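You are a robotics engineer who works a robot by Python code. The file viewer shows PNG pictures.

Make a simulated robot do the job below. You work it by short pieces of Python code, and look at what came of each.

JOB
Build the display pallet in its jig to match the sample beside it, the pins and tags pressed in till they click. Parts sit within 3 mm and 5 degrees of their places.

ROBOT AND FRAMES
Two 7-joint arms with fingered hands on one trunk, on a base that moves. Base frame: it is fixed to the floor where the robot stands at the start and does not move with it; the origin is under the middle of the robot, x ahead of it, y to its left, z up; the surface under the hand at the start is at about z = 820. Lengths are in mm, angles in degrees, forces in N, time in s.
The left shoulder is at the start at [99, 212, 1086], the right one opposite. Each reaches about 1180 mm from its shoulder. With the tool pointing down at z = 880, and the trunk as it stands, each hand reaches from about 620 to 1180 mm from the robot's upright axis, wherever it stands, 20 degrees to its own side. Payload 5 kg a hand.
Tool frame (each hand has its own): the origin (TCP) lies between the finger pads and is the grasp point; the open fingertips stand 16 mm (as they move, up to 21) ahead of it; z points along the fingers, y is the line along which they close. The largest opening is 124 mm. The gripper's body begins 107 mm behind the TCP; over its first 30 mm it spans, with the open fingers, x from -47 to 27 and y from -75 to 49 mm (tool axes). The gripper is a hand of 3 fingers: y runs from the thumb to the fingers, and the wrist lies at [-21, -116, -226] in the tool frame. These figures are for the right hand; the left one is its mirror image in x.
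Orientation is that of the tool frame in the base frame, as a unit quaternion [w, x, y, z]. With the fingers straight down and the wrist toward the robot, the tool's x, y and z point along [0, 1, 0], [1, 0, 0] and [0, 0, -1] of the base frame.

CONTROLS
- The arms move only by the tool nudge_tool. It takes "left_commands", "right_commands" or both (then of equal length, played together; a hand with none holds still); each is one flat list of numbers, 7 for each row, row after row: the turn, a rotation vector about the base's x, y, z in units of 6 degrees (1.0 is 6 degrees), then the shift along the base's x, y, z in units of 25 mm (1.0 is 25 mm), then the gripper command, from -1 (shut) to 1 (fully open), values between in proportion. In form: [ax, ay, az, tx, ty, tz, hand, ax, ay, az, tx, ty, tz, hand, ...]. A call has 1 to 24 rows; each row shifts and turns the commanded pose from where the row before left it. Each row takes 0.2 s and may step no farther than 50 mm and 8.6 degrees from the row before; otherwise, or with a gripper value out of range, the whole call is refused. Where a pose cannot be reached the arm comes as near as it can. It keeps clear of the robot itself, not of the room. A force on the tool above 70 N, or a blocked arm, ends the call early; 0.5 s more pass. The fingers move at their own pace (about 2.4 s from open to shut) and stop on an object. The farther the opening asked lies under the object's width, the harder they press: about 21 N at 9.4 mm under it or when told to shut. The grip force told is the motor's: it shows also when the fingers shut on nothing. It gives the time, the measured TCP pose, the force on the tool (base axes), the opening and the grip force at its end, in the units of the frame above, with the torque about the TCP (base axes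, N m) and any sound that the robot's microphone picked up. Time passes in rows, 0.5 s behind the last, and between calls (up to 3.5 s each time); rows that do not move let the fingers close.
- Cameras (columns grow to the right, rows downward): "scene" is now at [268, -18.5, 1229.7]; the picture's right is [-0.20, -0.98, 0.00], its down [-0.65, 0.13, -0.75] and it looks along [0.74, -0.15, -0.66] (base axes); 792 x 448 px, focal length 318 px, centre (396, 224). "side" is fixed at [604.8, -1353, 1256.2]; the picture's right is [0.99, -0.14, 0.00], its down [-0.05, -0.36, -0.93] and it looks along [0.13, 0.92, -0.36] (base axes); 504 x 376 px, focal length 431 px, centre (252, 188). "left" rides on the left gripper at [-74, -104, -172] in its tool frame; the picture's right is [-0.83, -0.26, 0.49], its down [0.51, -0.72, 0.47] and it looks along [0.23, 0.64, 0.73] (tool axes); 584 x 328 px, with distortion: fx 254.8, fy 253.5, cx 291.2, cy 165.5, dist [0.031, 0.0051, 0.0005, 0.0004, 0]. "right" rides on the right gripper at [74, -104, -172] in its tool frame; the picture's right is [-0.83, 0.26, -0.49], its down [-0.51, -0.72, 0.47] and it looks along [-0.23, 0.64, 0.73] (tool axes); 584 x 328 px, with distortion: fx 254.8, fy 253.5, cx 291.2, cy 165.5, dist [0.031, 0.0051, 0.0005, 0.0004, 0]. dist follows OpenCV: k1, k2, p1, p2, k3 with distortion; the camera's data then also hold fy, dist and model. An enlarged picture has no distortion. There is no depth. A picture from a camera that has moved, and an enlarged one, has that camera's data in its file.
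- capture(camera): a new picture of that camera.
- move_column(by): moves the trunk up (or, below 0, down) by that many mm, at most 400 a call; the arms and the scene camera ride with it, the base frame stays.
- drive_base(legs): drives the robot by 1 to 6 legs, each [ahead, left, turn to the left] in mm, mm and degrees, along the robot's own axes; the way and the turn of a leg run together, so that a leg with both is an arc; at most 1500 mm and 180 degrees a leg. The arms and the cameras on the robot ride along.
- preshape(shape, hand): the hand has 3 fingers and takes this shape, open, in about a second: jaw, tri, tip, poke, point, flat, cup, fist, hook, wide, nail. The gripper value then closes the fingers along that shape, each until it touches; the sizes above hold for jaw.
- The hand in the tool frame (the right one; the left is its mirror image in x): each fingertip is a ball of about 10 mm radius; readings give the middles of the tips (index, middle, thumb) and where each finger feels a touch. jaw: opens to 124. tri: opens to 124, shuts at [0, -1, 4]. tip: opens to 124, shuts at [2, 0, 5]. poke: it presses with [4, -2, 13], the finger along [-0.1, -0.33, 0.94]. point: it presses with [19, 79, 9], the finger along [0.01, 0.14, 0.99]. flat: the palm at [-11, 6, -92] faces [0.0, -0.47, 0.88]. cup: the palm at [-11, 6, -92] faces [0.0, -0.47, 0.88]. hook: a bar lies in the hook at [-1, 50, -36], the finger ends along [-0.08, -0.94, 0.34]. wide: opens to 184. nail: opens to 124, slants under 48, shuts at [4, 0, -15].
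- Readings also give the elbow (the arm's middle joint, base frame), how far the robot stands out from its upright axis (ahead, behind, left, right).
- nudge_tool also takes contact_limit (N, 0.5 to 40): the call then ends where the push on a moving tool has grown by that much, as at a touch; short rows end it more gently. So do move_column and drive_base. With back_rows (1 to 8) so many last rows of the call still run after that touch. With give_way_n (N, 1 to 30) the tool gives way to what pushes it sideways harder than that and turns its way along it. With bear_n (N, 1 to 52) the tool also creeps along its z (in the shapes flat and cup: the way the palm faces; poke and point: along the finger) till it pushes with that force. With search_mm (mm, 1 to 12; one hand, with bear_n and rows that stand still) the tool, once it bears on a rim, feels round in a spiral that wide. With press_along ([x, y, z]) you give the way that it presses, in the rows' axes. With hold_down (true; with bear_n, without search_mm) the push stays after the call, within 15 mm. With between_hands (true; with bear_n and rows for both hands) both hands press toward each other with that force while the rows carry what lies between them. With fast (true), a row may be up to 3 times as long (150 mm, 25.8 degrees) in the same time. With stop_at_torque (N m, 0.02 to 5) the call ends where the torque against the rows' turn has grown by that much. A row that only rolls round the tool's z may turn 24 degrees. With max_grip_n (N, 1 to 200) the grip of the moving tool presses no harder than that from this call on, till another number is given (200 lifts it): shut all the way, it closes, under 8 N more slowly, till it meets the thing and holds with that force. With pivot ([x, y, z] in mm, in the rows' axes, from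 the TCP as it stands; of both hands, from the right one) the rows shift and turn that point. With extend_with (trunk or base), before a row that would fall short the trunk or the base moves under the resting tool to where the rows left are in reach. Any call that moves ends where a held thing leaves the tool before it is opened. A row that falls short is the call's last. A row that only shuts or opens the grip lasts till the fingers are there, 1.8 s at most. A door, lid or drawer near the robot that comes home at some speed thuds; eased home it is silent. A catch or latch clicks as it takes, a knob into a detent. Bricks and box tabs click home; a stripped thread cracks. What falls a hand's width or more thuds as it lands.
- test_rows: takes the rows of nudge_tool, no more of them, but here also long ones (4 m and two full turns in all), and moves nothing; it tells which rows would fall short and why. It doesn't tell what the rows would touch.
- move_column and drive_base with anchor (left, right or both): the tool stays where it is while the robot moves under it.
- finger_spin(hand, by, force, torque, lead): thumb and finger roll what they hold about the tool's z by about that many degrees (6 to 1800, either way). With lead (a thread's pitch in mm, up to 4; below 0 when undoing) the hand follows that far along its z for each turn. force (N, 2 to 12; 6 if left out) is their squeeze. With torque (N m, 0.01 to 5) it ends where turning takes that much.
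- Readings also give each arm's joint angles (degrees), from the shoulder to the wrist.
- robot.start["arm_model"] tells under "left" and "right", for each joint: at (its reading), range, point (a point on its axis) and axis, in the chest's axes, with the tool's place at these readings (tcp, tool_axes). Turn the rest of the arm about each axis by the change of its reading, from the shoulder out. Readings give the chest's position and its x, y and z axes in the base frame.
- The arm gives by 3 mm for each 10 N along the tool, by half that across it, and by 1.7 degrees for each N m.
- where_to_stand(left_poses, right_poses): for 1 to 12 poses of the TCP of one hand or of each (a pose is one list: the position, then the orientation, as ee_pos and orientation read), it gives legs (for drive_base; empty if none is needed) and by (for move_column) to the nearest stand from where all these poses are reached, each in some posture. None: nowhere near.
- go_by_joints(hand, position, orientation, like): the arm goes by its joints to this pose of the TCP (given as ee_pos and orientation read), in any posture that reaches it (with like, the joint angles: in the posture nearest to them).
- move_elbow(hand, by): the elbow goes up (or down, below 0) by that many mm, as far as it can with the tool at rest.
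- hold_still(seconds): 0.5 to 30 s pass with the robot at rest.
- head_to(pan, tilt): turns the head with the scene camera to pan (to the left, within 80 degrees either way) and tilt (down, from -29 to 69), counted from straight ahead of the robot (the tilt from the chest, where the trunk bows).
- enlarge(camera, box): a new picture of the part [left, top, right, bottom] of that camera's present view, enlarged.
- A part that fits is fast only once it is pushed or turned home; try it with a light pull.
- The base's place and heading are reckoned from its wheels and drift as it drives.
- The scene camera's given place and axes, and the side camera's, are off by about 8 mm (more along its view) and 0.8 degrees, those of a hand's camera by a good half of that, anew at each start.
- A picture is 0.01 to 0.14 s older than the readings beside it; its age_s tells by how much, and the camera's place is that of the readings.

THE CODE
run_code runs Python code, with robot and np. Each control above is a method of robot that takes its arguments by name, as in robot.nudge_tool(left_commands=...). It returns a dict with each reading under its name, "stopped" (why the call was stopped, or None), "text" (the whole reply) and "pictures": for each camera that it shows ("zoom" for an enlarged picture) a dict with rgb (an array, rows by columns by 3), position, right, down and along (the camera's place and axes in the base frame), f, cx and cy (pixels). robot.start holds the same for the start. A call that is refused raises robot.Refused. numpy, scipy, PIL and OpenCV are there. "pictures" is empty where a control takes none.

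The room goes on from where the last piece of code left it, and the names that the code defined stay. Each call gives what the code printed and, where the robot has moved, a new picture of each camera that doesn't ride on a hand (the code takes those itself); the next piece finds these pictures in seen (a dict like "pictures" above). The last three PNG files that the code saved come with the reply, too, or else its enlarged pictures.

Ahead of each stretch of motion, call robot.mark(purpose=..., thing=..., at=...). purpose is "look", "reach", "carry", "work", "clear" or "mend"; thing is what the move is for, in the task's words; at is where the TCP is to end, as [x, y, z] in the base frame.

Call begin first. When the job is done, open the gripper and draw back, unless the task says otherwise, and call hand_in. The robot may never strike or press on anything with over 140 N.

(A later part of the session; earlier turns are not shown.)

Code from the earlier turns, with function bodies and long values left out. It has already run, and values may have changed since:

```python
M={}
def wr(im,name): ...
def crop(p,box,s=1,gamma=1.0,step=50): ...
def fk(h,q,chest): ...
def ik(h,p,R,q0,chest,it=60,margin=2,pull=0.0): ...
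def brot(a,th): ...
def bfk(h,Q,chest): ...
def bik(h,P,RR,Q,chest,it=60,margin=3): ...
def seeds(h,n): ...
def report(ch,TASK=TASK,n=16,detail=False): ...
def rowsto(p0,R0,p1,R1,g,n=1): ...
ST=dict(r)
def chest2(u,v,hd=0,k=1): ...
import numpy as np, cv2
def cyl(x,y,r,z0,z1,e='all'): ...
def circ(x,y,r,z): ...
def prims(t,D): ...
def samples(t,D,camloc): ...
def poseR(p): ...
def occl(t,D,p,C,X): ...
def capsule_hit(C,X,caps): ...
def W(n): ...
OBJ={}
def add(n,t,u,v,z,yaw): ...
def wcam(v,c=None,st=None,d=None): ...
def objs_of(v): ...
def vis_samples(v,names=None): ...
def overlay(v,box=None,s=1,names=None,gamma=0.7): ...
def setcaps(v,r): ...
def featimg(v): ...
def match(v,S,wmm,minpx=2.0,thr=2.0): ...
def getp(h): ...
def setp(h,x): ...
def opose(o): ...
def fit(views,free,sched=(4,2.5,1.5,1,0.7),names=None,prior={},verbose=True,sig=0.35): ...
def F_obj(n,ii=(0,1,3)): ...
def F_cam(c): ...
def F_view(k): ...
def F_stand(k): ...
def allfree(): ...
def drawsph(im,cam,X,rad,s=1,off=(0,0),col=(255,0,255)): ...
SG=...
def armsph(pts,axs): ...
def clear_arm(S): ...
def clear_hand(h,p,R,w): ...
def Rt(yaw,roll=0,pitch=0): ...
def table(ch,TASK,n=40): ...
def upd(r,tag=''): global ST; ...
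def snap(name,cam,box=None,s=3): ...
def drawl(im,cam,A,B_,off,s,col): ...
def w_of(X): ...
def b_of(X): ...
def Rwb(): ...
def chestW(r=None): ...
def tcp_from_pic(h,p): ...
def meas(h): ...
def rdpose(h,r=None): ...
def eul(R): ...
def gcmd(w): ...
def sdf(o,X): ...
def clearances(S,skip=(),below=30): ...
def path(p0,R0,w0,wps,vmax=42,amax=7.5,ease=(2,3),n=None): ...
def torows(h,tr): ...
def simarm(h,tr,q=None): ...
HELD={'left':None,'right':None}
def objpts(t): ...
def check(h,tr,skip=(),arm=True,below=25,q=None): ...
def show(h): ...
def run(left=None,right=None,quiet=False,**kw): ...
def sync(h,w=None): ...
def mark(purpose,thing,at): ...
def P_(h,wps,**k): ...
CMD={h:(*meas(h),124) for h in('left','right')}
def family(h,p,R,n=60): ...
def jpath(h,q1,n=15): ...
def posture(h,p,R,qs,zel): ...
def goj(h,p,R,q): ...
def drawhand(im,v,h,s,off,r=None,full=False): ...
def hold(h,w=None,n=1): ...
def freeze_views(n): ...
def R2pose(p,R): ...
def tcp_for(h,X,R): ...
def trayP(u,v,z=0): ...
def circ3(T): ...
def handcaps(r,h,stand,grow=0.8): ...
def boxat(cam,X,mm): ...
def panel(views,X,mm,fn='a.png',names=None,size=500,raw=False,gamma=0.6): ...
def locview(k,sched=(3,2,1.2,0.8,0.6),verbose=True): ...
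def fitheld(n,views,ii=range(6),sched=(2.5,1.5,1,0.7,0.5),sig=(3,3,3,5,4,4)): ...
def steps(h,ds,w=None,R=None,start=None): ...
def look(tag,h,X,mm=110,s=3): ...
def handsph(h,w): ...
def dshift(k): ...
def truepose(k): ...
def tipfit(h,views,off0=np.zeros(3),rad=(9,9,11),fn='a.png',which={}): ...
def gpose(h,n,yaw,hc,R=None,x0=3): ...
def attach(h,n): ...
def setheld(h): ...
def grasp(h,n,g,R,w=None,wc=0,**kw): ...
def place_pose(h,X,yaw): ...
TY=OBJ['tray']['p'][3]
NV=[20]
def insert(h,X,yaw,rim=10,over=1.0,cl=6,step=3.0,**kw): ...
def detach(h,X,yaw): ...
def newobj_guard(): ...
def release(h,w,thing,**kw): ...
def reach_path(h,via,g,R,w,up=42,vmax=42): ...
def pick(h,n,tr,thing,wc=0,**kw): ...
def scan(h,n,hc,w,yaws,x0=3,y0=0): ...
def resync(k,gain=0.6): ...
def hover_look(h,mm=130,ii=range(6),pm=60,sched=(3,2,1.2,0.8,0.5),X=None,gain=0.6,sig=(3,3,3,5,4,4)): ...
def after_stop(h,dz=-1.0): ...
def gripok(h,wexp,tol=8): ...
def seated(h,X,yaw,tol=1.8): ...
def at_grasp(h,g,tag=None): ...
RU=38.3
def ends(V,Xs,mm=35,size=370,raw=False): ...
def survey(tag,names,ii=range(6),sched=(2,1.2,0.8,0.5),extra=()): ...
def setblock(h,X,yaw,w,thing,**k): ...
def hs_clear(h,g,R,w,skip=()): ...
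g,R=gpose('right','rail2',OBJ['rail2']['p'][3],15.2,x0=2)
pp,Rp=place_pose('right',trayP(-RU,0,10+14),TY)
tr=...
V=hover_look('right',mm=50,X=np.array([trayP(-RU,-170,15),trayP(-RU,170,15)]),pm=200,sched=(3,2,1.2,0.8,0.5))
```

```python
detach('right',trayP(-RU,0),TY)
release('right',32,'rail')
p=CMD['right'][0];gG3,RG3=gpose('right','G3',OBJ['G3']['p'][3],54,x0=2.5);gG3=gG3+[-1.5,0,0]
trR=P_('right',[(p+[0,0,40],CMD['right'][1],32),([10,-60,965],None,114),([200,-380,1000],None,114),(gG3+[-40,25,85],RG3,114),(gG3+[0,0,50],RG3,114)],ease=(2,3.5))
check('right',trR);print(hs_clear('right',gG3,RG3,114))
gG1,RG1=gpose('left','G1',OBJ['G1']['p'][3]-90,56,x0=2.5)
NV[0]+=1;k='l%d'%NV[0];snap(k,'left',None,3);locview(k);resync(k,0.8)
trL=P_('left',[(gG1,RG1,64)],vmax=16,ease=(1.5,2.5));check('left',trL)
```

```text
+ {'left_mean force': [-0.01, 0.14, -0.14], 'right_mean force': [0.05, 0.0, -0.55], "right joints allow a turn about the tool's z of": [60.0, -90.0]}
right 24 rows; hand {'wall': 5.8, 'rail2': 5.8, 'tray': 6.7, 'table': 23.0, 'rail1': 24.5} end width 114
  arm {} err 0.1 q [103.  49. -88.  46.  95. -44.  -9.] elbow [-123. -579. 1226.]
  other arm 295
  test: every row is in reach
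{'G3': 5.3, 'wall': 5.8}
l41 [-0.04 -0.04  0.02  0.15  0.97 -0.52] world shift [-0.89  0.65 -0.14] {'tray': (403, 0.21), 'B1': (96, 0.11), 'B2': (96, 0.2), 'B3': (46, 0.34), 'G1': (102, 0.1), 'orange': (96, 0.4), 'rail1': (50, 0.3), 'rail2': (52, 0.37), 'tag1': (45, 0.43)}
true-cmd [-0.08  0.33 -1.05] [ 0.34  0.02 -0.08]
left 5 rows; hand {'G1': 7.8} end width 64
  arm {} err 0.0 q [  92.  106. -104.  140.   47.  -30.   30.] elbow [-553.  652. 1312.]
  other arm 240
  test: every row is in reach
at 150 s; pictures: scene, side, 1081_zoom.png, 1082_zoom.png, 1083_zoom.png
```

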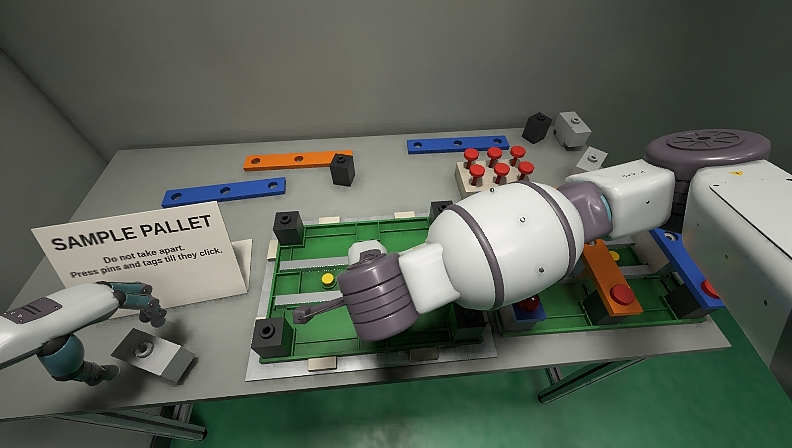

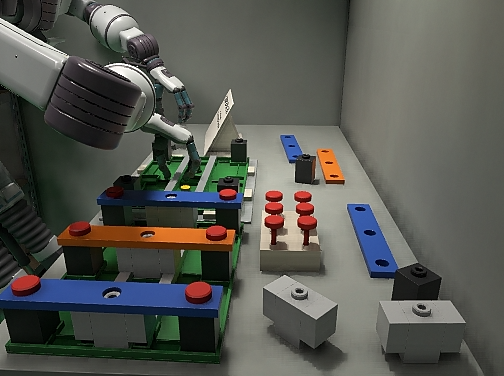

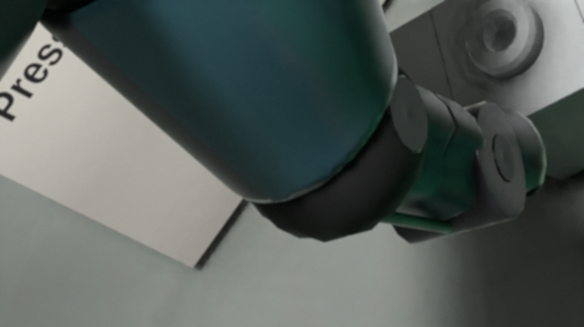

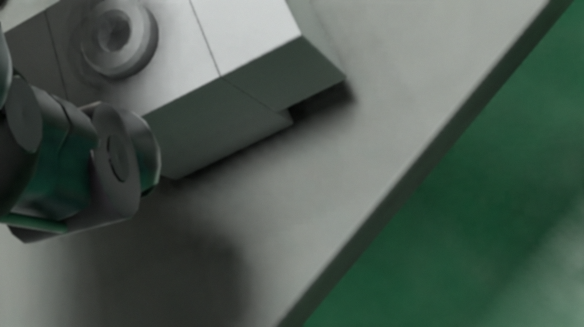

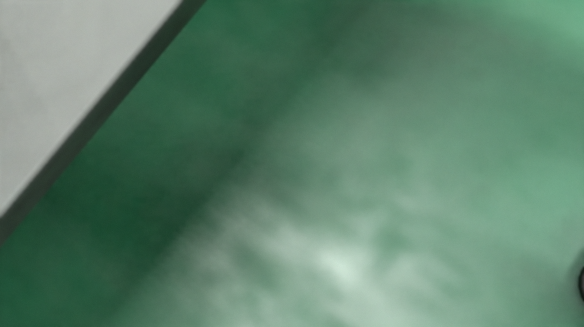

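```python
trR=P_('right',[(p+[0,0,40],CMD['right'][1],32),([10,-60,965],None,114),([200,-380,1000],None,114),(gG3+[-45,25,85],RG3,114),(gG3+[-10,0,52],RG3,114)],ease=(2,3.5))
trL2=hold('left',64,8)+trL+[(gG1,RG1,64)];trL2+=[(gG1,RG1,0)]*(len(trR)-len(trL2))
mark('reach','grey centre blocks',gG3+[-10,0,52])
r=run(left=trL2,right=trR)
assert gripok('left',43);attach('left','G1')
V=survey('42',['rail1','rail2','B5'])
pp,Rp=place_pose('left',trayP(0,170,34),TY)
print(eul(Rp))
tr=P_('left',[(gG1+[0,-2,30],RG1,0),(gG1+[15,-75,105],None,0),([-40,205,1000],Rp,0),(pp+[0,2,45],Rp,0),(pp,Rp,0)],ease=(2,4))
check('left',tr)
```

```text
+ {'left_touch': [[-9.0, 22.1, 5.9], [15.5, 21.8, 4.3], [0.0, -24.9, 2.6]], "left joints allow a turn about the tool's z of": [10.0, -10.0], "right joints allow a turn about the tool's z of": [100.0, -30.0]}
left t=154.8 at [-128.65  365.95  883.2 ] [-22.93   0.26   0.16] cam-cmd [ 0.68 -0.05 -0.38] [ 0.31  0.05 -0.08] rd-cmd [ 0.5 -0.9 -2.1]
   F [ 0.8 -0.9 -0.1] T [-0.   -0.04  0.01] w 41.0 gf 21.2 tips [[-9.5, 29.8, 5.6], [16.4, 29.8, 4.6], [-0.2, -33.6, 3.2]] q [91.4, 105.4, -103.9, 140.1, 45.0, -30.0, 31.5] elbow [-546.  651. 1317.] chest z 1295.4
right t=154.8 at [ 415.4 -609.6  934.2] [ 3.26 -0.12 -0.02] cam-cmd [0.46 0.01 0.62] [-0.12 -0.02  0.01] rd-cmd [-0.2 -0.4 -0.6]
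   F [ 0.  -0.1 -0.1] T [-0.01 -0.    0.02] w 113.7 gf 0.0 tips [[8.5, 65.8, 5.3], [-16.6, 65.5, 5.1], [-0.1, -67.8, 3.0]] q [102.0, 50.8, -87.5, 49.1, 92.9, -44.3, -7.0] elbow [-133. -588. 1226.] chest z 1295.4
held G1 [ 2.5 -0.  60.7]
rail1 in tray [39.13  0.57  0.06] yaw 0.07 tilt [ 0.07 -0.01] {'sc': (120, 0.14), 'sd': (50, 0.1)}
rail2 in tray [-39.23  -0.89  -0.04] yaw 0.03 tilt [0.01 0.07] {'sc': (130, 0.18), 'sd': (57, 0.04)}
B5 in tray [-119.55 -170.22    0.66] yaw -0.30 tilt [-0.09 -0.13] {'sc': (99, 0.06), 'sd': (61, 0.07)}
[-89.82   0.     0.  ]
left 16 rows; hand {} end width 41
  held {'table': 3.4, 'rail1': 14.8, 'rail2': 15.2, 'tray': 23.6}
  arm {} err 2.8 q [ 89.  69. -81. 122. 102. -55. -46.] elbow [-269.  616. 1212.]
  other arm 594
  test: every row is in reach
at 155 s; pictures: scene, side, 1102_zoom.png, 1103_zoom.png, 1104_zoom.png
```

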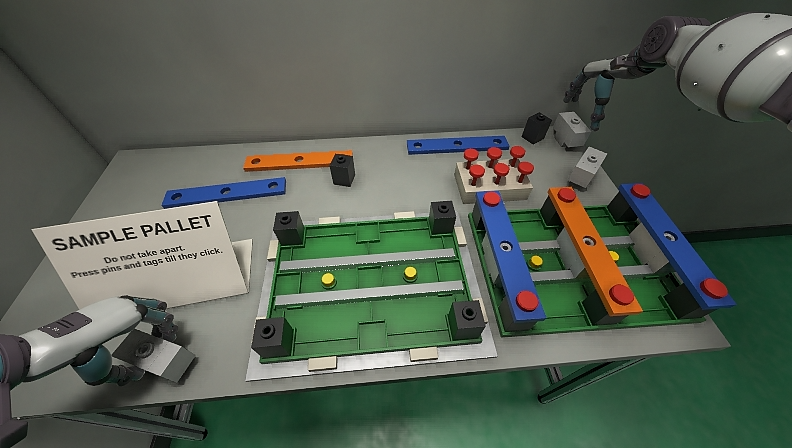

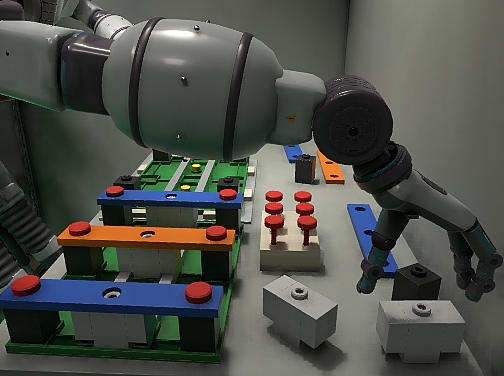

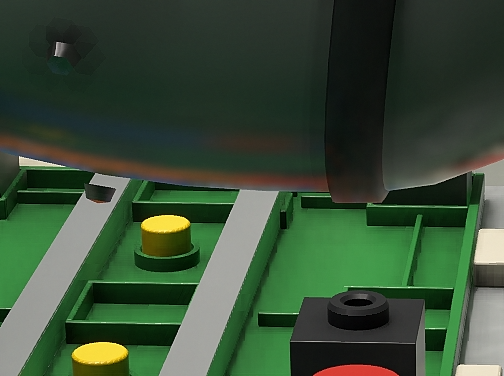

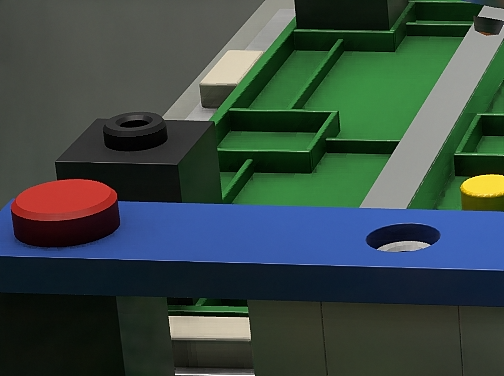

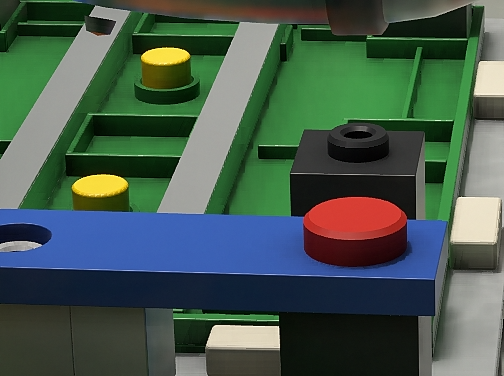

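```python
tr=P_('left',[(gG1+[2,-1,22],Rt(-26),0),(gG1+[30,-60,85],Rt(-55),0),([-35,205,995],Rp,0),(pp+[0,2,42],Rp,0),(pp,Rp,0)],ease=(2,4))
check('left',tr)
mark('carry','grey centre block',pp-[0,0,34])
run(left=tr)
V=hover_look('left',pm=75);print('target',trayP(0,170).round(2),TY)
```

```text
left 15 rows; hand {} end width 41
  held {'table': 3.3, 'rail1': 14.8, 'rail2': 15.2, 'tray': 23.6}
  arm {} err 0.0 q [ 89.  69. -80. 122. 102. -56. -46.] elbow [-270.  616. 1210.]
  other arm 595
  test: every row is in reach
  + {'left_touch': [[-9.8, 22.4, 5.2], [16.5, 21.9, 4.9], [0.2, -26.8, 2.2]], "left joints allow a turn about the tool's z of": [160.0, -170.0]}
left t=158.2 at [3.6000e-01 1.6871e+02 9.2931e+02] [-8.986e+01  3.000e-02  1.100e-01] cam-cmd [2.04 0.06 0.05] [ 0.11 -0.03 -0.04] rd-cmd [ 2.6  0.2 -4.5]
   F [ 0.4  0.9 -1.8] T [-0.02  0.02  0.01] w 41.0 gf 20.5 tips [[-9.5, 29.8, 5.6], [16.4, 29.8, 4.6], [-0.2, -33.6, 3.2]] q [89.9, 68.8, -81.7, 122.3, 101.7, -54.9, -45.6] elbow [-268.  616. 1211.] chest z 1295.4
l42 [-0.04  0.09 -0.03  0.55  0.97 -0.21] world shift [-0.01  0.98 -0.57] {'tray': (732, 0.26), 'B1': (106, 0.08), 'B2': (55, 0.15), 'B3': (25, 0.3), 'B5': (83, 0.31), 'G2': (114, 0.58), 'G3': (35, 0.47), 'orange': (55, 0.27), 'rail1': (45, 0.28), 'rail2': (114, 0.17), 'tag2': (53, 0.5), 'sP1': (113, 0.38), 'sP2': (75, 0.53), 'spF2': (28, 0.37), 'sP3': (35, 0.44), 'spF3': (28, 0.44)}
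true-cmd [ 1.83  1.26 -0.75] [ 0.18  0.04 -0.04]
obj G1 1.01(0.22) 171.20(0.21) 867.98(0.22) 0.23(0.20) 0.29(0.21) 0.44(0.22)
{'l42': (98, 114, 0.19), 'sc42': (106, 113, 0.15)}
in hand [ 0.9  -1.09 60.53]
target [8.3000e-01 1.6866e+02 8.3456e+02] 0.17608843062319543
at 158 s; pictures: scene, side, a.png
```

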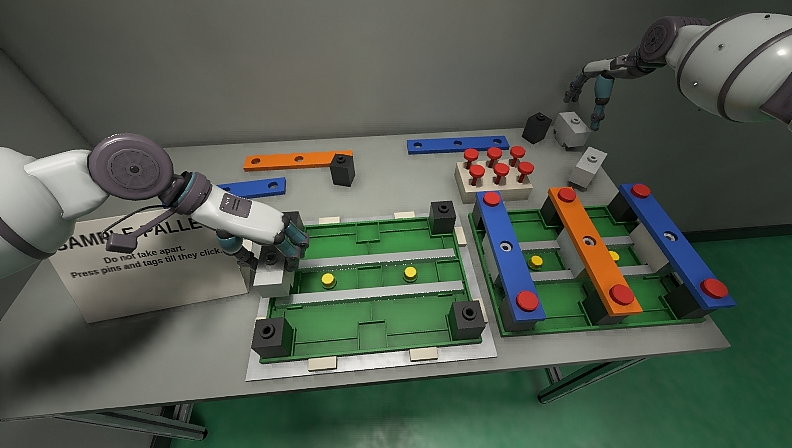

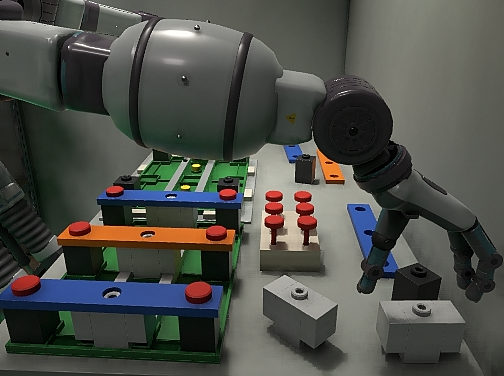

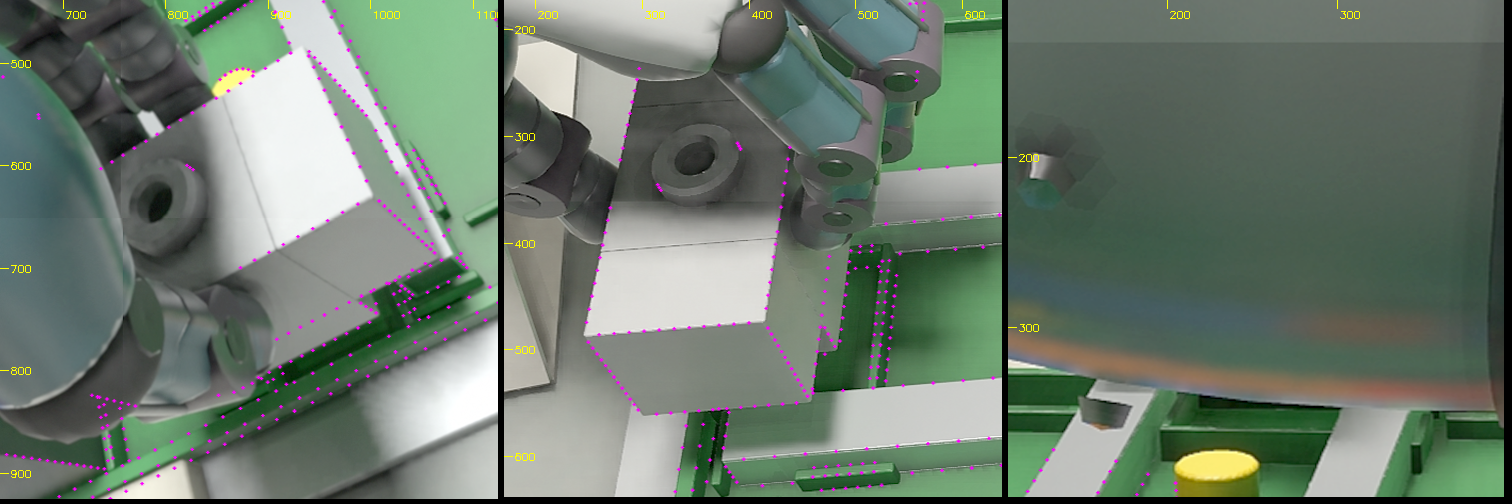

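```python
setblock('left',trayP(0,170),TY,62,'grey centre block')
print(OBJ['blue1']['p'])
gb1,Rb1=gpose('left','blue1',OBJ['blue1']['p'][3]-90,10.5,x0=2.5)
print(hs_clear('left',gb1,Rb1,68))
p=CMD['left'][0]
tr=reach_path('left',[(p+[0,0,40],CMD['left'][1],62),([120,185,965],None,68),([250,280,950],None,68),(gb1+[0,-8,75],Rb1,68)],gb1,Rb1,68,up=40)
check('left',tr)
```

```text
+ {'left_touch': [[-8.4, 21.3, 5.5], [15.8, 21.8, 4.5], [0.1, -26.0, 3.2]], "left joints allow a turn about the tool's z of": [160.0, -170.0]}
left t=160.5 at [-4.0000e-01  1.6561e+02  8.9573e+02] [-89.82   0.52  -0.27] cam-cmd [ 0.1  -2.07  1.15] [-0.17 -0.11  0.09] rd-cmd [-0.9 -1.3 -1.8]
   F [0.1 0.  1.9] T [0.03 0.03 0.06] w 41.0 gf 21.8 tips [[-9.5, 29.8, 5.6], [16.4, 29.8, 4.6], [-0.2, -33.6, 3.2]] q [86.8, 68.1, -82.5, 121.1, 99.6, -52.0, -47.3] elbow [-266.  613. 1197.] chest z 1295.5
height over seat by camera pose 0.6, by reading -0.2
  + {'left_mean force': [0.13, 0.1, 0.96], 'right_mean force': [0.12, 0.19, 0.11], "left joints allow a turn about the tool's z of": [160.0, -170.0]}
[290.93696306 363.06647483 822.87957975  94.70948718   0.
   0.        ]
{'table': -0.1, 'blue1': 7.7}
left 20 rows; hand {'table': -0.1, 'G1': 5.9, 'blue1': 7.7, 'sign': 21.2} end width 68
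  arm {'sign': 19.1} err 0.1 q [ 88.  59. -82.  91.  48. -49.  51.] elbow [-205.  573. 1175.]
  other arm 600
  test: every row is in reach
at 162 s; pictures: scene, side
```

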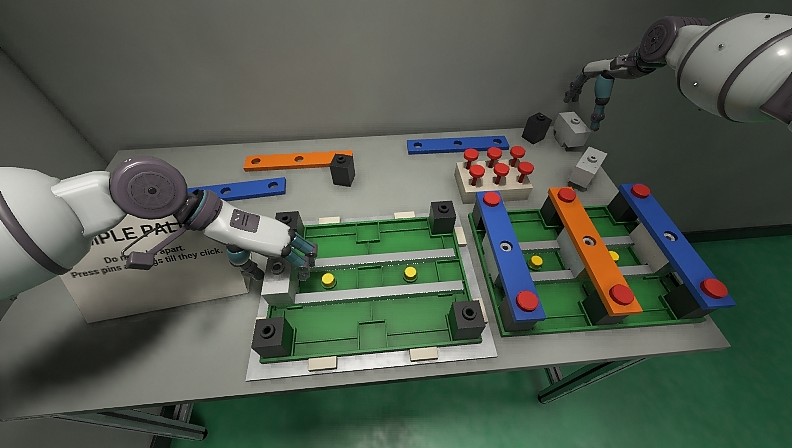

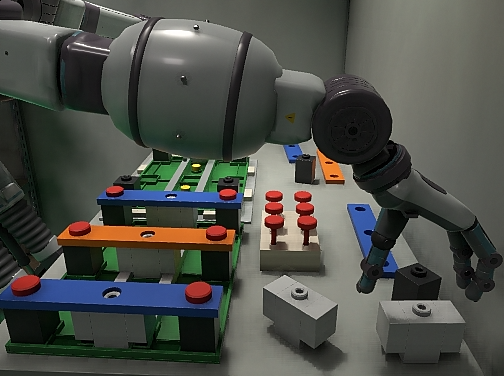

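```python
NV[0]+=1;k='r%d'%NV[0];snap(k,'right',None,3);locview(k);resync(k,0.8)
trL=P_('left',[(p+[0,0,42],CMD['left'][1],62),([110,180,968],None,68),([250,280,955],None,68),(gb1+[0,-8,80],Rb1,68),(gb1+[0,0,35],Rb1,68)],ease=(2,3.5))
check('left',trL)
trR=P_('right',[(gG3+[-1,0,28],RG3,114),(gG3,RG3,114)],vmax=15,ease=(1.5,2.5));check('right',trR)
trR2=hold('right',114,2)+trR+[(gG3,RG3,114)];trR2+=[(gG3,RG3,0)]*(len(trL)-len(trR2));print(len(trL),len(trR))
mark('reach','blue plank and grey centre block',gb1+[0,0,35])
r=run(left=trL,right=trR2)
```

```text
r43 [-0.01 -0.09  0.06  0.4  -0.8   0.17] world shift [0.78 0.08 0.45] {'B6': (123, 0.12), 'G3': (117, 0.08), 'blue2': (88, 0.13)}
true-cmd [0.91 0.47 1.09] [-0.1  -0.04  0.01]
left 19 rows; hand {'G1': 5.9, 'sign': 23.5} end width 68
  arm {'sign': 47.9} err 0.0 q [ 90.  60. -82.  93.  50. -52.  50.] elbow [-208.  579. 1188.]
  other arm 602
  test: every row is in reach
right 6 rows; hand {'G3': 5.0, 'wall': 5.8} end width 114
  arm {} err 0.1 q [ 98.  47. -86.  42.  96. -41. -12.] elbow [-117. -567. 1201.]
  other arm 591
  test: every row is in reach
19 6
  + {'right_touch': [[10.6, 52.1, -12.1], [-15.7, 52.5, 4.2], [-0.2, -48.0, 3.9]], "left joints allow a turn about the tool's z of": [180.0, -150.0], "right joints allow a turn about the tool's z of": [90.0, -20.0]}
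left t=166.2 at [290.17 358.2  873.25] [ 4.86  0.07 -0.16] cam-cmd [-0.98 -2.38  0.17] [ 0.09 -0.16  0.15] rd-cmd [-1.5 -1.8 -2.6]
   F [0.3 1.4 0.2] T [ 0.05 -0.01  0.  ] w 65.7 gf 0.1 tips [[-9.0, 43.2, 4.3], [16.2, 43.7, 4.1], [0.0, -43.9, 2.9]] q [91.0, 60.1, -82.8, 93.3, 49.7, -51.8, 51.0] elbow [-208.  577. 1190.] chest z 1292.6
right t=166.2 at [ 422.31 -609.16  881.39] [ 3.34 -0.06  0.11] cam-cmd [-2.64  0.46 -0.19] [-0.07  0.11  0.1 ] rd-cmd [-2.8 -1.6 -2.3]
   F [-0.5 -0.1  0.4] T [-0.02  0.12  0.03] w 99.2 gf 20.2 tips [[8.3, 58.9, 5.8], [-16.2, 59.1, 5.2], [0.0, -56.8, 4.3]] q [98.7, 47.2, -87.5, 42.7, 96.5, -41.0, -11.8] elbow [-115. -568. 1199.] chest z 1292.6
at 166 s; pictures: scene, side, 1163_zoom.png, 1164_zoom.png, 1165_zoom.png
```

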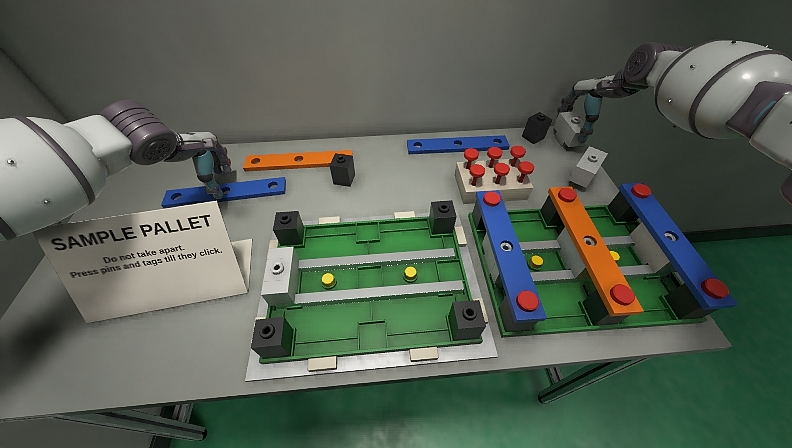

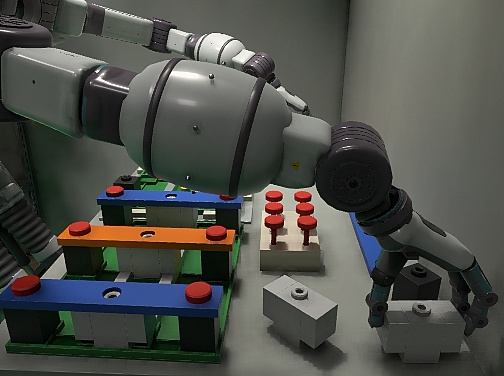

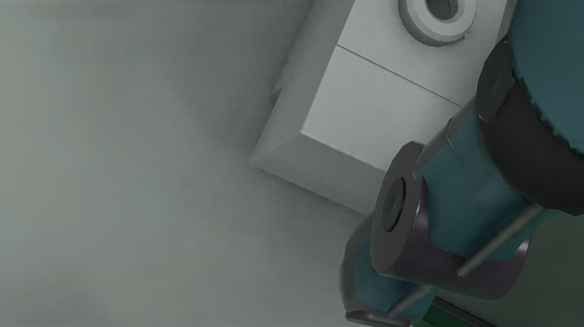

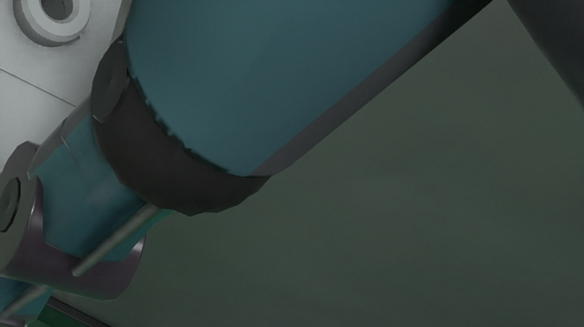

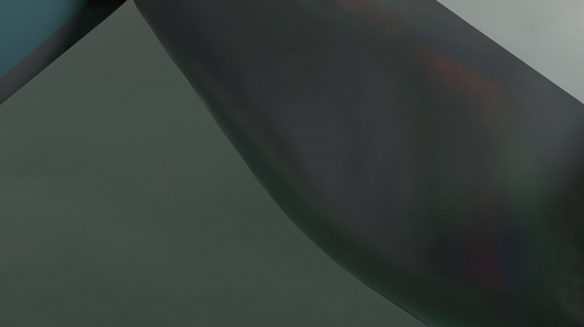

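```python
attach('right','G3');HELD['right']['p'][1]=2.2
pp,Rp=place_pose('right',trayP(0,0,34),TY)
tr=P_('right',[(gG3+[-4,0,32],RG3,0),(gG3+[-50,45,120],None,0),([215,-300,1020],None,0),([45,-45,995],Rp,0),(pp+[0,-1,28],Rp,0),(pp,Rp,0)],ease=(2,4),vmax=45)
check('right',tr)
```

```text
held G3 [-2.58  1.5  58.7 ]
right 23 rows; hand {'wall': 9.8} end width 99
  held {'table': 3.6, 'rail1': 15.1, 'rail2': 15.2, 'tray': 23.9}
  arm {} err 0.1 q [ 104.   30. -102.  134.   38.  -94.  106.] elbow [ -33. -451. 1212.]
  other arm 263
  test: every row is in reach
at 166 s; pictures: scene, side
```

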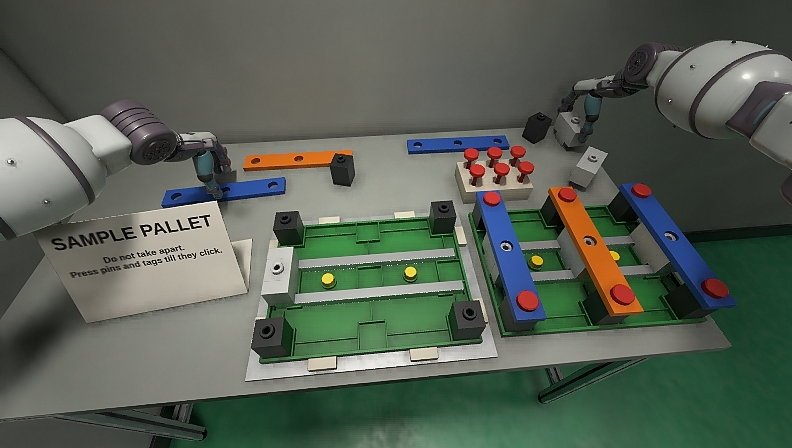

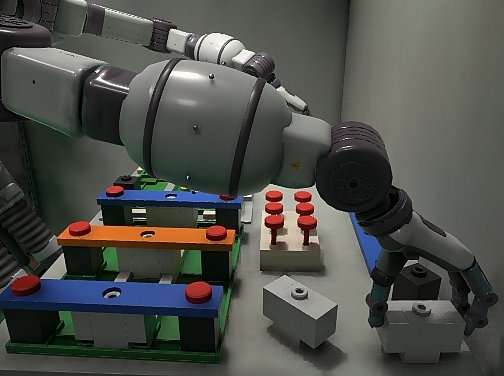

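```python
mark('carry','grey centre block',pp-[0,0,34])
run(right=tr)
V=hover_look('right',pm=75,sched=(5,3,2,1.2,0.8,0.5));print('target',trayP(0,0).round(2),TY)
```

```text
+ {'right_touch': [[10.3, 52.4, -10.5], [-16.5, 51.7, 4.3], [0.1, -47.7, 3.4]], "right joints allow a turn about the tool's z of": [60.0, -80.0]}
right t=171.0 at [-6.3000e-01  3.7300e+00  9.2492e+02] [0.45 0.26 0.15] cam-cmd [ 0.23  2.49 -2.34] [0.26 0.15 0.27] rd-cmd [-0.4  1.1 -3.8]
   F [-0.8  0.1 -1.2] T [ 0.01 -0.02  0.03] w 97.3 gf 20.8 tips [[8.5, 59.8, 5.9], [-16.2, 59.1, 5.2], [0.0, -56.8, 4.3]] q [102.6, 30.5, -100.7, 133.9, 36.7, -94.5, 104.9] elbow [ -36. -450. 1199.] chest z 1290.9
r44 [-0.01  0.13  0.02  0.52  0.02 -1.13] world shift [-0.6  -0.19  1.07] {'tray': (350, 0.19), 'B2': (95, 0.1), 'B3': (120, 0.17), 'G1': (109, 0.23), 'blue1': (57, 0.06), 'orange': (67, 0.1), 'rail1': (42, 0.11), 'rail2': (73, 0.16), 'tag1': (49, 0.14), 'sP1': (34, 0.14)}
true-cmd [-0.3   1.92 -1.06] [0.17 0.09 0.2 ]
obj G3 2.25(0.19) 0.51(0.17) 869.39(0.13) 0.46(0.17) -0.71(0.19) -0.07(0.19)
{'r44': (98, 116, 0.17), 'sd44': (140, 153, 0.22)}
in hand [-2.84  3.48 56.79]
target [  1.35  -1.34 834.56] 0.17608843062319543
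at 171 s; pictures: scene, side, a.png
```

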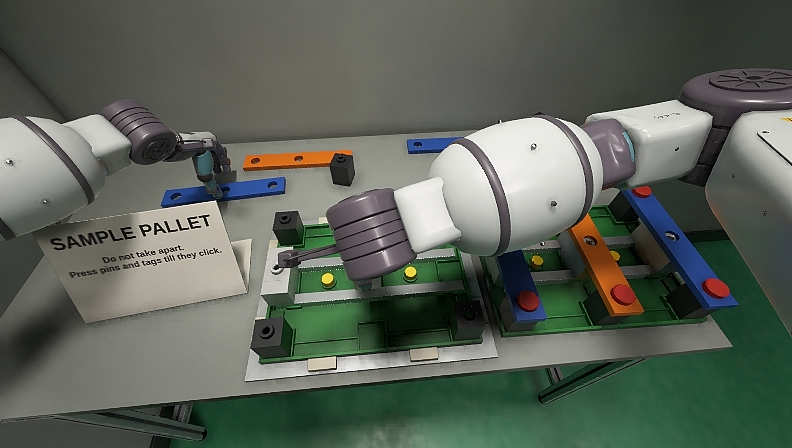

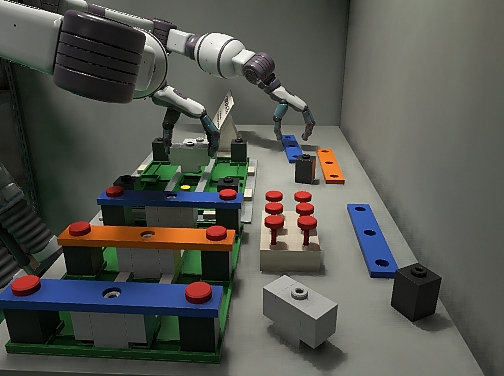

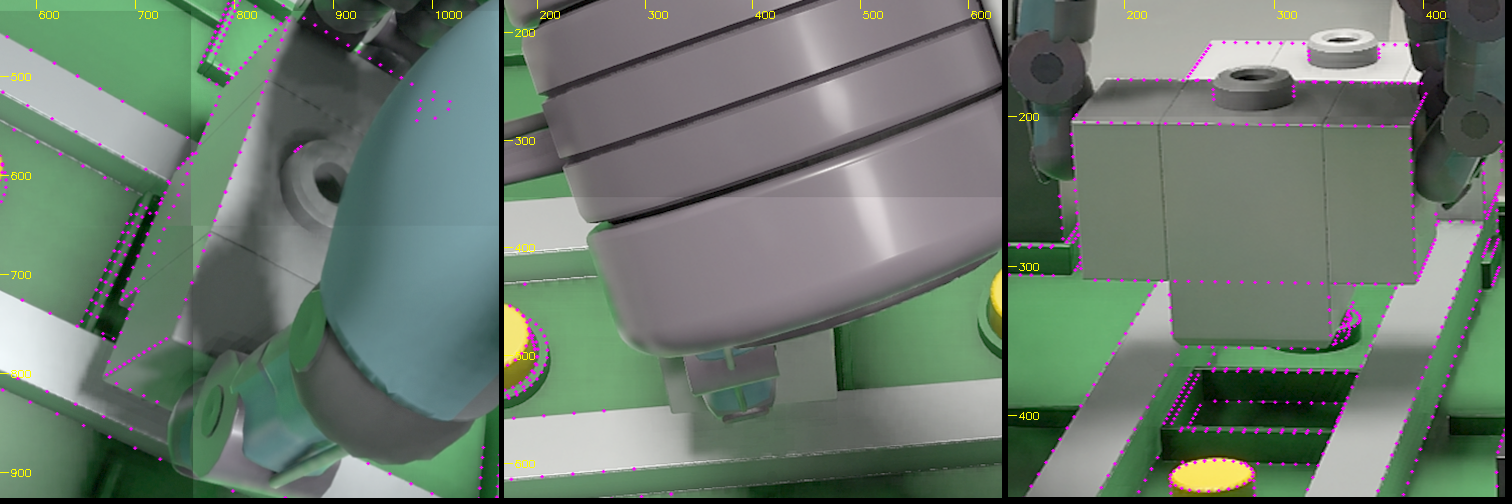

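```python
setblock('right',trayP(0,0),TY,116,'grey centre block')
p=CMD['right'][0];g,R=gpose('right','G2',OBJ['G2']['p'][3]+90,56,x0=2.5)
tr=reach_path('right',[(p+[0,0,42],CMD['right'][1],116),([30,-70,975],None,116),([150,-330,985],None,64),(g+[-20,45,72],R,64)],g,R,64,up=38)
check('right',tr)
```

```text
+ {'right_touch': [[9.9, 53.0, -12.1], [-16.2, 53.1, 4.4], [1.4, -47.1, 4.3]], "right joints allow a turn about the tool's z of": [70.0, -80.0]}
right t=173.3 at [-1.7000e+00 -1.5000e-01  8.9223e+02] [0.03 0.63 0.05] cam-cmd [ 0.27 -0.78  1.34] [-0.26 -0.11 -0.06] rd-cmd [-1.1 -1.  -0.5]
   F [2.2 1.2 2.8] T [-0.   -0.03  0.07] w 96.8 gf 21.0 tips [[8.5, 59.8, 5.9], [-16.2, 59.1, 5.2], [0.4, -55.1, 3.5]] q [99.7, 31.0, -103.1, 132.7, 32.1, -92.8, 105.8] elbow [ -45. -456. 1177.] chest z 1292.8
height over seat by camera pose 0.8, by reading 1.1
  + {'left_mean force': [-0.15, -0.06, -0.14], 'right_mean force': [0.75, 0.03, -0.03], "right joints allow a turn about the tool's z of": [60.0, -80.0]}
right 22 rows; hand {'G3': 4.5, 'G2': 7.9} end width 64
  arm {} err 0.1 q [102.  65. -96.  67. 125. -50. -61.] elbow [-227. -658. 1235.]
  other arm 267
  test: every row is in reach
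at 175 s; pictures: scene, side
```

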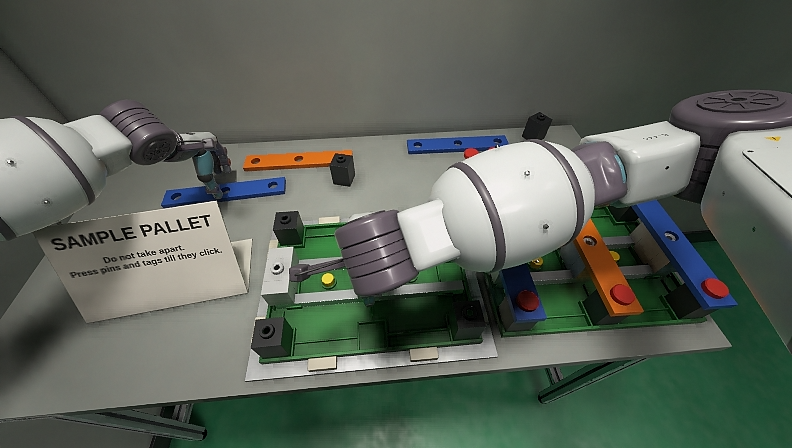

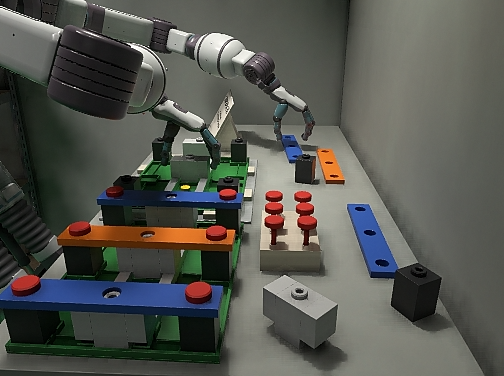

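```python
snap('sdF','side',[160,10,330,160],4);v=M['sdF'];im=crop(v,[0,0,v['rgb'].shape[1],v['rgb'].shape[0]],1.5,0.6,0).copy();cam=wcam(v)
_,_,pts,axs=fk('left',ST['left_joint angles'],chestW());S=armsph(pts,axs)
for s_ in S[:9]: drawsph(im,cam,s_[:3],s_[3],1.5)
drawl(im,cam,SG['tr'],SG['tl'],(0,0),1.5,(0,255,255));wr(im,'b.png');print(clear_arm(S))
pick('right','G2',tr,'grey centre block')
assert gripok('right',43)
pp,Rp=place_pose('right',trayP(0,-170,34),TY);print(eul(Rp))
tr=P_('right',[(g+[-1,2,32],R,0),(g+[-35,50,125],None,0),([90,-330,1018],None,0),(pp+[2,-22,72],Rp,0),(pp+[0,0,28],Rp,0),(pp,Rp,0)],ease=(2,4))
check('right',tr)
```

```text
(np.float64(46.32982898910808), np.float64(282.7898986637647), np.float64(109.56253086575884))
  + {'right_touch': [[8.5, 22.7, 4.9], [-15.4, 22.4, 5.1], [0.3, -26.4, 4.1]], "right joints allow a turn about the tool's z of": [230.0, -70.0]}
right t=181.3 at [ 262.24 -585.08  883.81] [4.611e+01 1.200e-01 3.000e-02] cam-cmd [ 0.08 -2.3   0.23] [ 0.06  0.11 -0.04] rd-cmd [-1.4 -2.3 -1.7]
   F [-0.2  1.   0.7] T [-0.01  0.02 -0.06] w 42.5 gf 20.9 tips [[9.1, 29.4, 5.0], [-15.8, 29.1, 5.3], [0.3, -34.2, 4.0]] q [101.1, 64.8, -95.0, 66.2, 125.0, -50.4, -60.9] elbow [-228. -660. 1231.] chest z 1292.2
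held G2 [-2.5 -0.  60.7]
[90.18  0.    0.  ]
right 19 rows; hand {} end width 42
  held {'table': 3.3, 'rail2': 15.2, 'rail1': 15.3, 'tray': 23.6}
  arm {} err 0.0 q [ 107.   63. -101.  124.  101.  -47.  -39.] elbow [-212. -651. 1252.]
  other arm 399
  test: every row is in reach
at 181 s; pictures: scene, side, b.png
```

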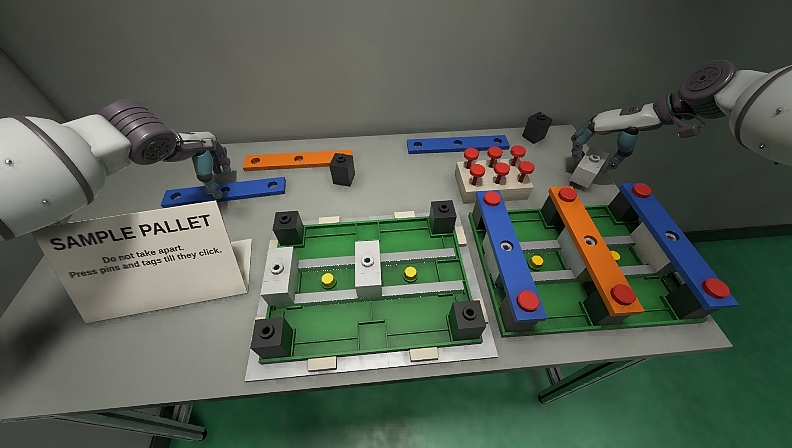

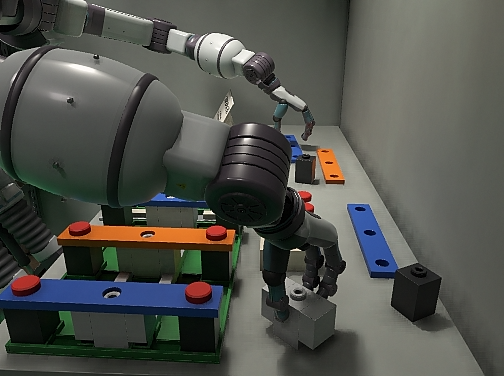

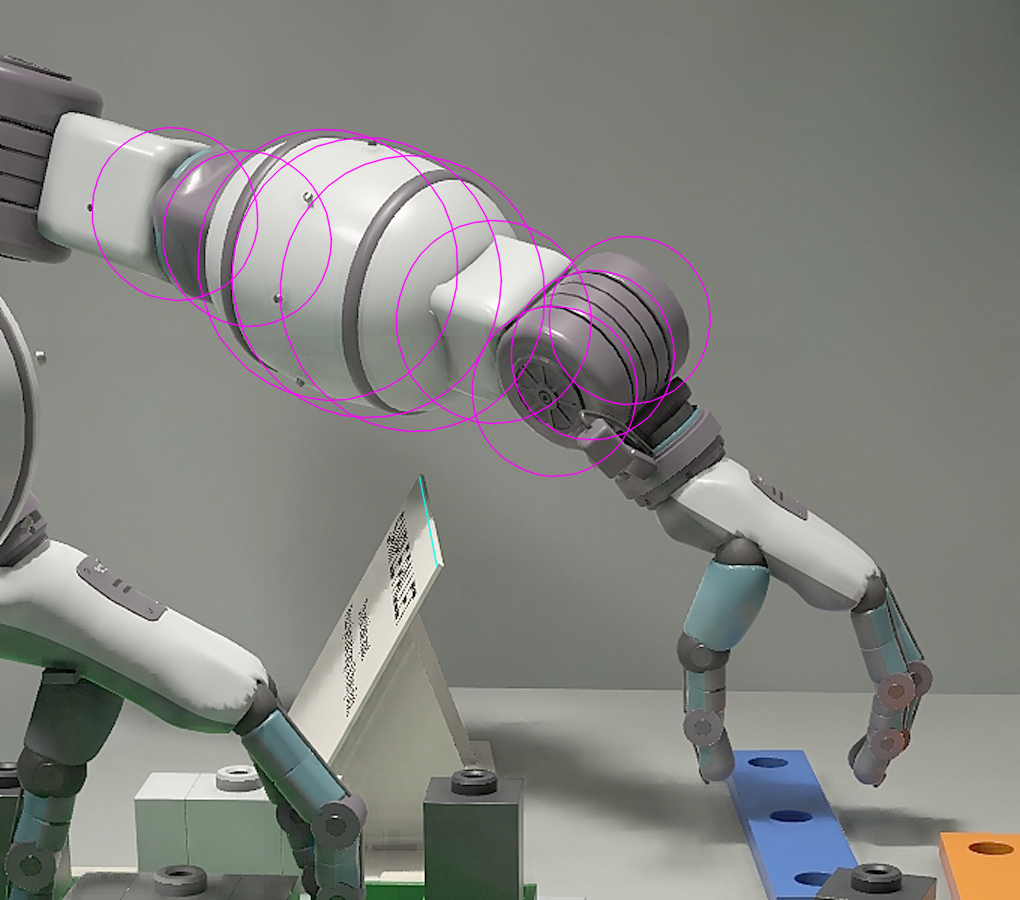

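```python
mark('carry','grey centre block',pp-[0,0,34])
run(right=tr)
V=hover_look('right',pm=75,sched=(4,3,2,1.2,0.8,0.5));print('target',trayP(0,-170).round(2),TY)
```

```text
+ {'right_touch': [[8.1, 22.3, 4.8], [-15.8, 21.7, 4.8], [-0.5, -26.0, 3.0]], "right joints allow a turn about the tool's z of": [170.0, -170.0]}
right t=185.5 at [ 1.0000e-01 -1.7465e+02  9.3091e+02] [90.07 -0.11 -0.19] cam-cmd [ 0.73 -3.3   1.65] [ 0.19 -0.11 -0.11] rd-cmd [ 0.8 -3.4 -2.5]
   F [-1.3 -0.7 -1.4] T [-0.03  0.   -0.02] w 40.8 gf 21.3 tips [[8.2, 28.7, 5.2], [-15.8, 29.1, 5.3], [0.4, -33.1, 2.7]] q [106.5, 63.6, -100.2, 123.7, 101.7, -47.0, -39.7] elbow [-216. -649. 1248.] chest z 1292.0
r45 [-0.01 -0.07  0.14  0.78  0.75  0.88] world shift [ 1.24  0.23 -0.6 ] {'tray': (575, 0.19), 'B1': (81, 0.22), 'B4': (52, 0.2), 'B5': (98, 0.12), 'G1': (138, 0.31), 'G3': (97, 0.29), 'rail2': (82, 0.13), 'spN1': (21, 0.13)}
true-cmd [ 1.71 -3.2   0.86] [ 0.18  0.02 -0.19]
obj G2 1.05(0.15) -175.10(0.19) 869.38(0.11) -0.94(0.15) 0.19(0.18) 0.79(0.14)
{'r45': (95, 107, 0.09), 'sc45': (110, 115, 0.1), 'sd45': (123, 128, 0.09)}
in hand [ 1.000e-02 -7.500e-01  6.074e+01]
target [   1.87 -171.33  834.56] 0.17608843062319543
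at 186 s; pictures: scene, side, a.png
```

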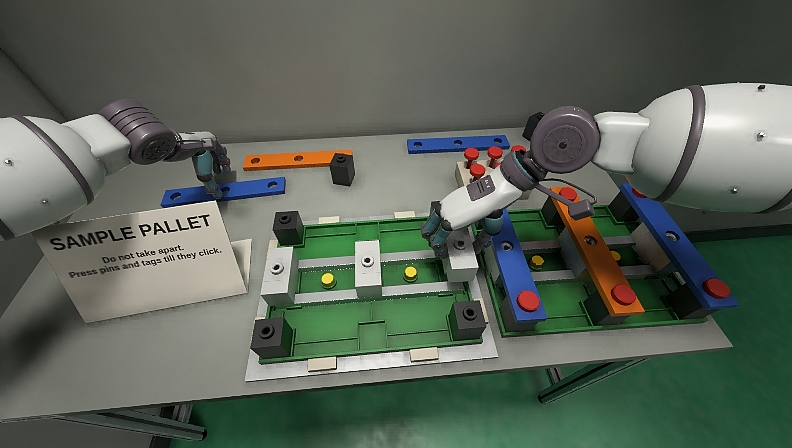

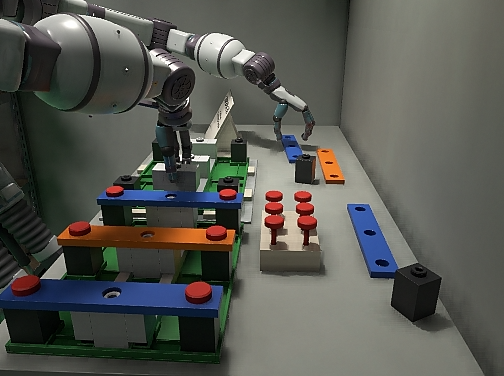

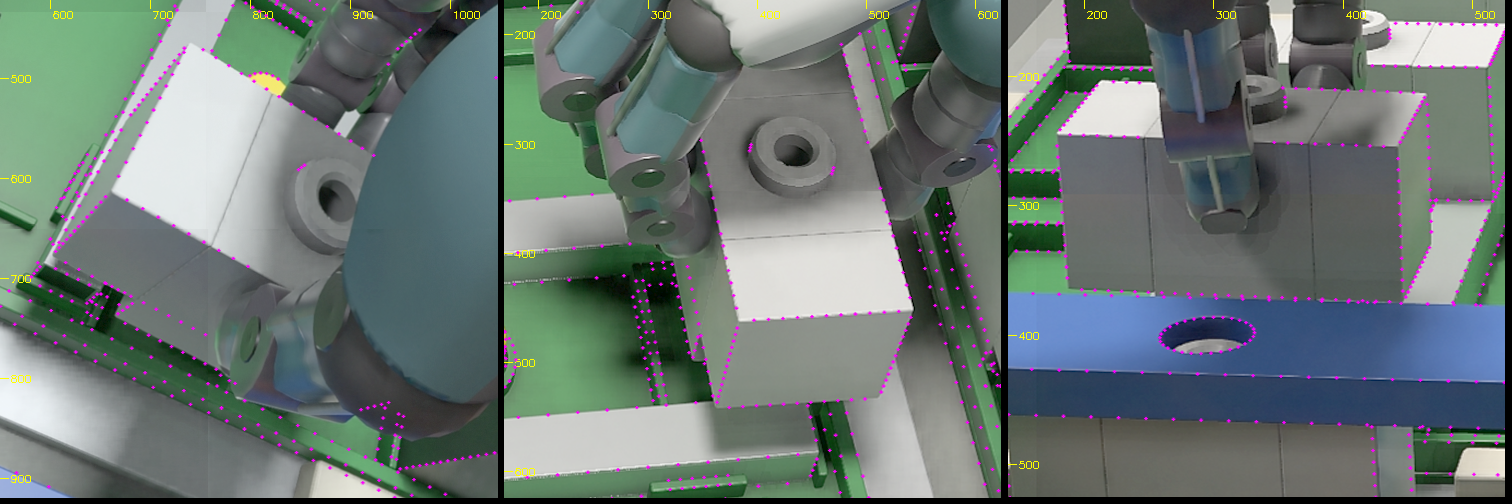

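```python
resync(V[0],0.6)
setblock('right',trayP(0,-170),TY,60,'grey centre block')
print(OBJ['B6']['p'])
y6=OBJ['B6']['p'][3]
for y,roll,pit in((y6,0,0),(y6,0,8),(y6,0,-8),(y6-90,0,0),(y6+90,0,0),(y6+90,-15,0),(y6,-10,0),(y6,10,0)):
    R=Rt(y,roll,pit);g,_=gpose('right','B6',y,54,R=R);q,e,pts=ik('right',g,R,[100,50,-90,50,100,-45,-20],chestW(),it=200)
    print(round(y),roll,pit,hs_clear('right',g,R,62),'ik',round(e,1),q.round(0),pts[3].round(0))
```

```text
true-cmd [ 0.68 -1.28  0.34] [ 0.07  0.01 -0.08]
  + {'right_touch': [[7.6, 22.4, 4.7], [-16.0, 22.4, 4.8], [0.1, -26.6, 4.2]], "right joints allow a turn about the tool's z of": [170.0, -170.0], 'stopped in row 10 (right hand)': "the force on the tool changed by as much as was asked; the commanded pose now lies on the row's line, as far along as the tool got"}
STOPPED stopped in row 10 (right hand): the force on the tool changed by as much as was asked; the commanded pose now lies on the row's line, as far along as the tool got
right t=188.3 at [-3.7000e-01 -1.6885e+02  8.9502e+02] [91.02 -0.89  0.31] cam-cmd [-1.42  1.72  0.23] [-0.27 -0.14 -0.09] rd-cmd [-0.8 -0.1 -2. ]
   F [ 0.4 -1.4  0.3] T [ 0.06 -0.02 -0.03] w 40.9 gf 20.7 tips [[8.2, 28.7, 5.2], [-15.8, 29.1, 5.3], [0.0, -34.0, 3.9]] q [103.9, 62.0, -101.8, 122.4, 98.4, -44.5, -40.6] elbow [-206. -644. 1236.] chest z 1293.3
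height over seat by camera pose -0.3, by reading -0.4
  + {'left_mean force': [-0.07, 0.01, -0.08], 'right_mean force': [-0.14, -0.22, 0.32], "right joints allow a turn about the tool's z of": [170.0, -170.0]}
[ 451.3368447  -519.10687697  822.87957975   29.21783859    0.
    0.        ]
29 0 0 {'wall': -5.5, 'B6': 6.9} ik 0.1 [ 98.  37. -82.  30. 112. -52. -48.] [ -66. -499. 1190.]
29 0 8 {'wall': -11.0, 'B6': 6.4} ik 1.6 [101.  26. -84.   9. 111. -61. -54.] [ -20. -414. 1200.]
29 0 -8 {'wall': 1.1, 'B6': 6.5} ik 0.1 [ 95.  42. -78.  38. 116. -45. -51.] [ -97. -535. 1175.]
-61 0 0 {'B6': 6.9, 'wall': 15.3} ik 0.1 [ 108.   33. -109.   46.   64.  -64.   87.] [ -42. -473. 1239.]
119 0 0 {'wall': -45.7, 'B6': 6.9} ik 288.4 [ 122.   43. -130.   65.  161.  -79. -129.] [ -89. -544. 1322.]
119 -15 0 {'B6': 6.9, 'wall': 7.0} ik 239.8 [  99.   16. -107.    4.  147. -109. -153.] [  -5. -339. 1165.]
29 -10 0 {'wall': -1.2, 'B6': 6.9} ik 0.0 [ 99.  43. -88.  45. 100. -42. -37.] [ -94. -539. 1199.]
29 10 0 {'wall': -9.6, 'B6': 6.9} ik 161.8 [101.  18. -79.   4. 126. -69. -69.] [  -2. -358. 1195.]
at 190 s; pictures: scene, side
```

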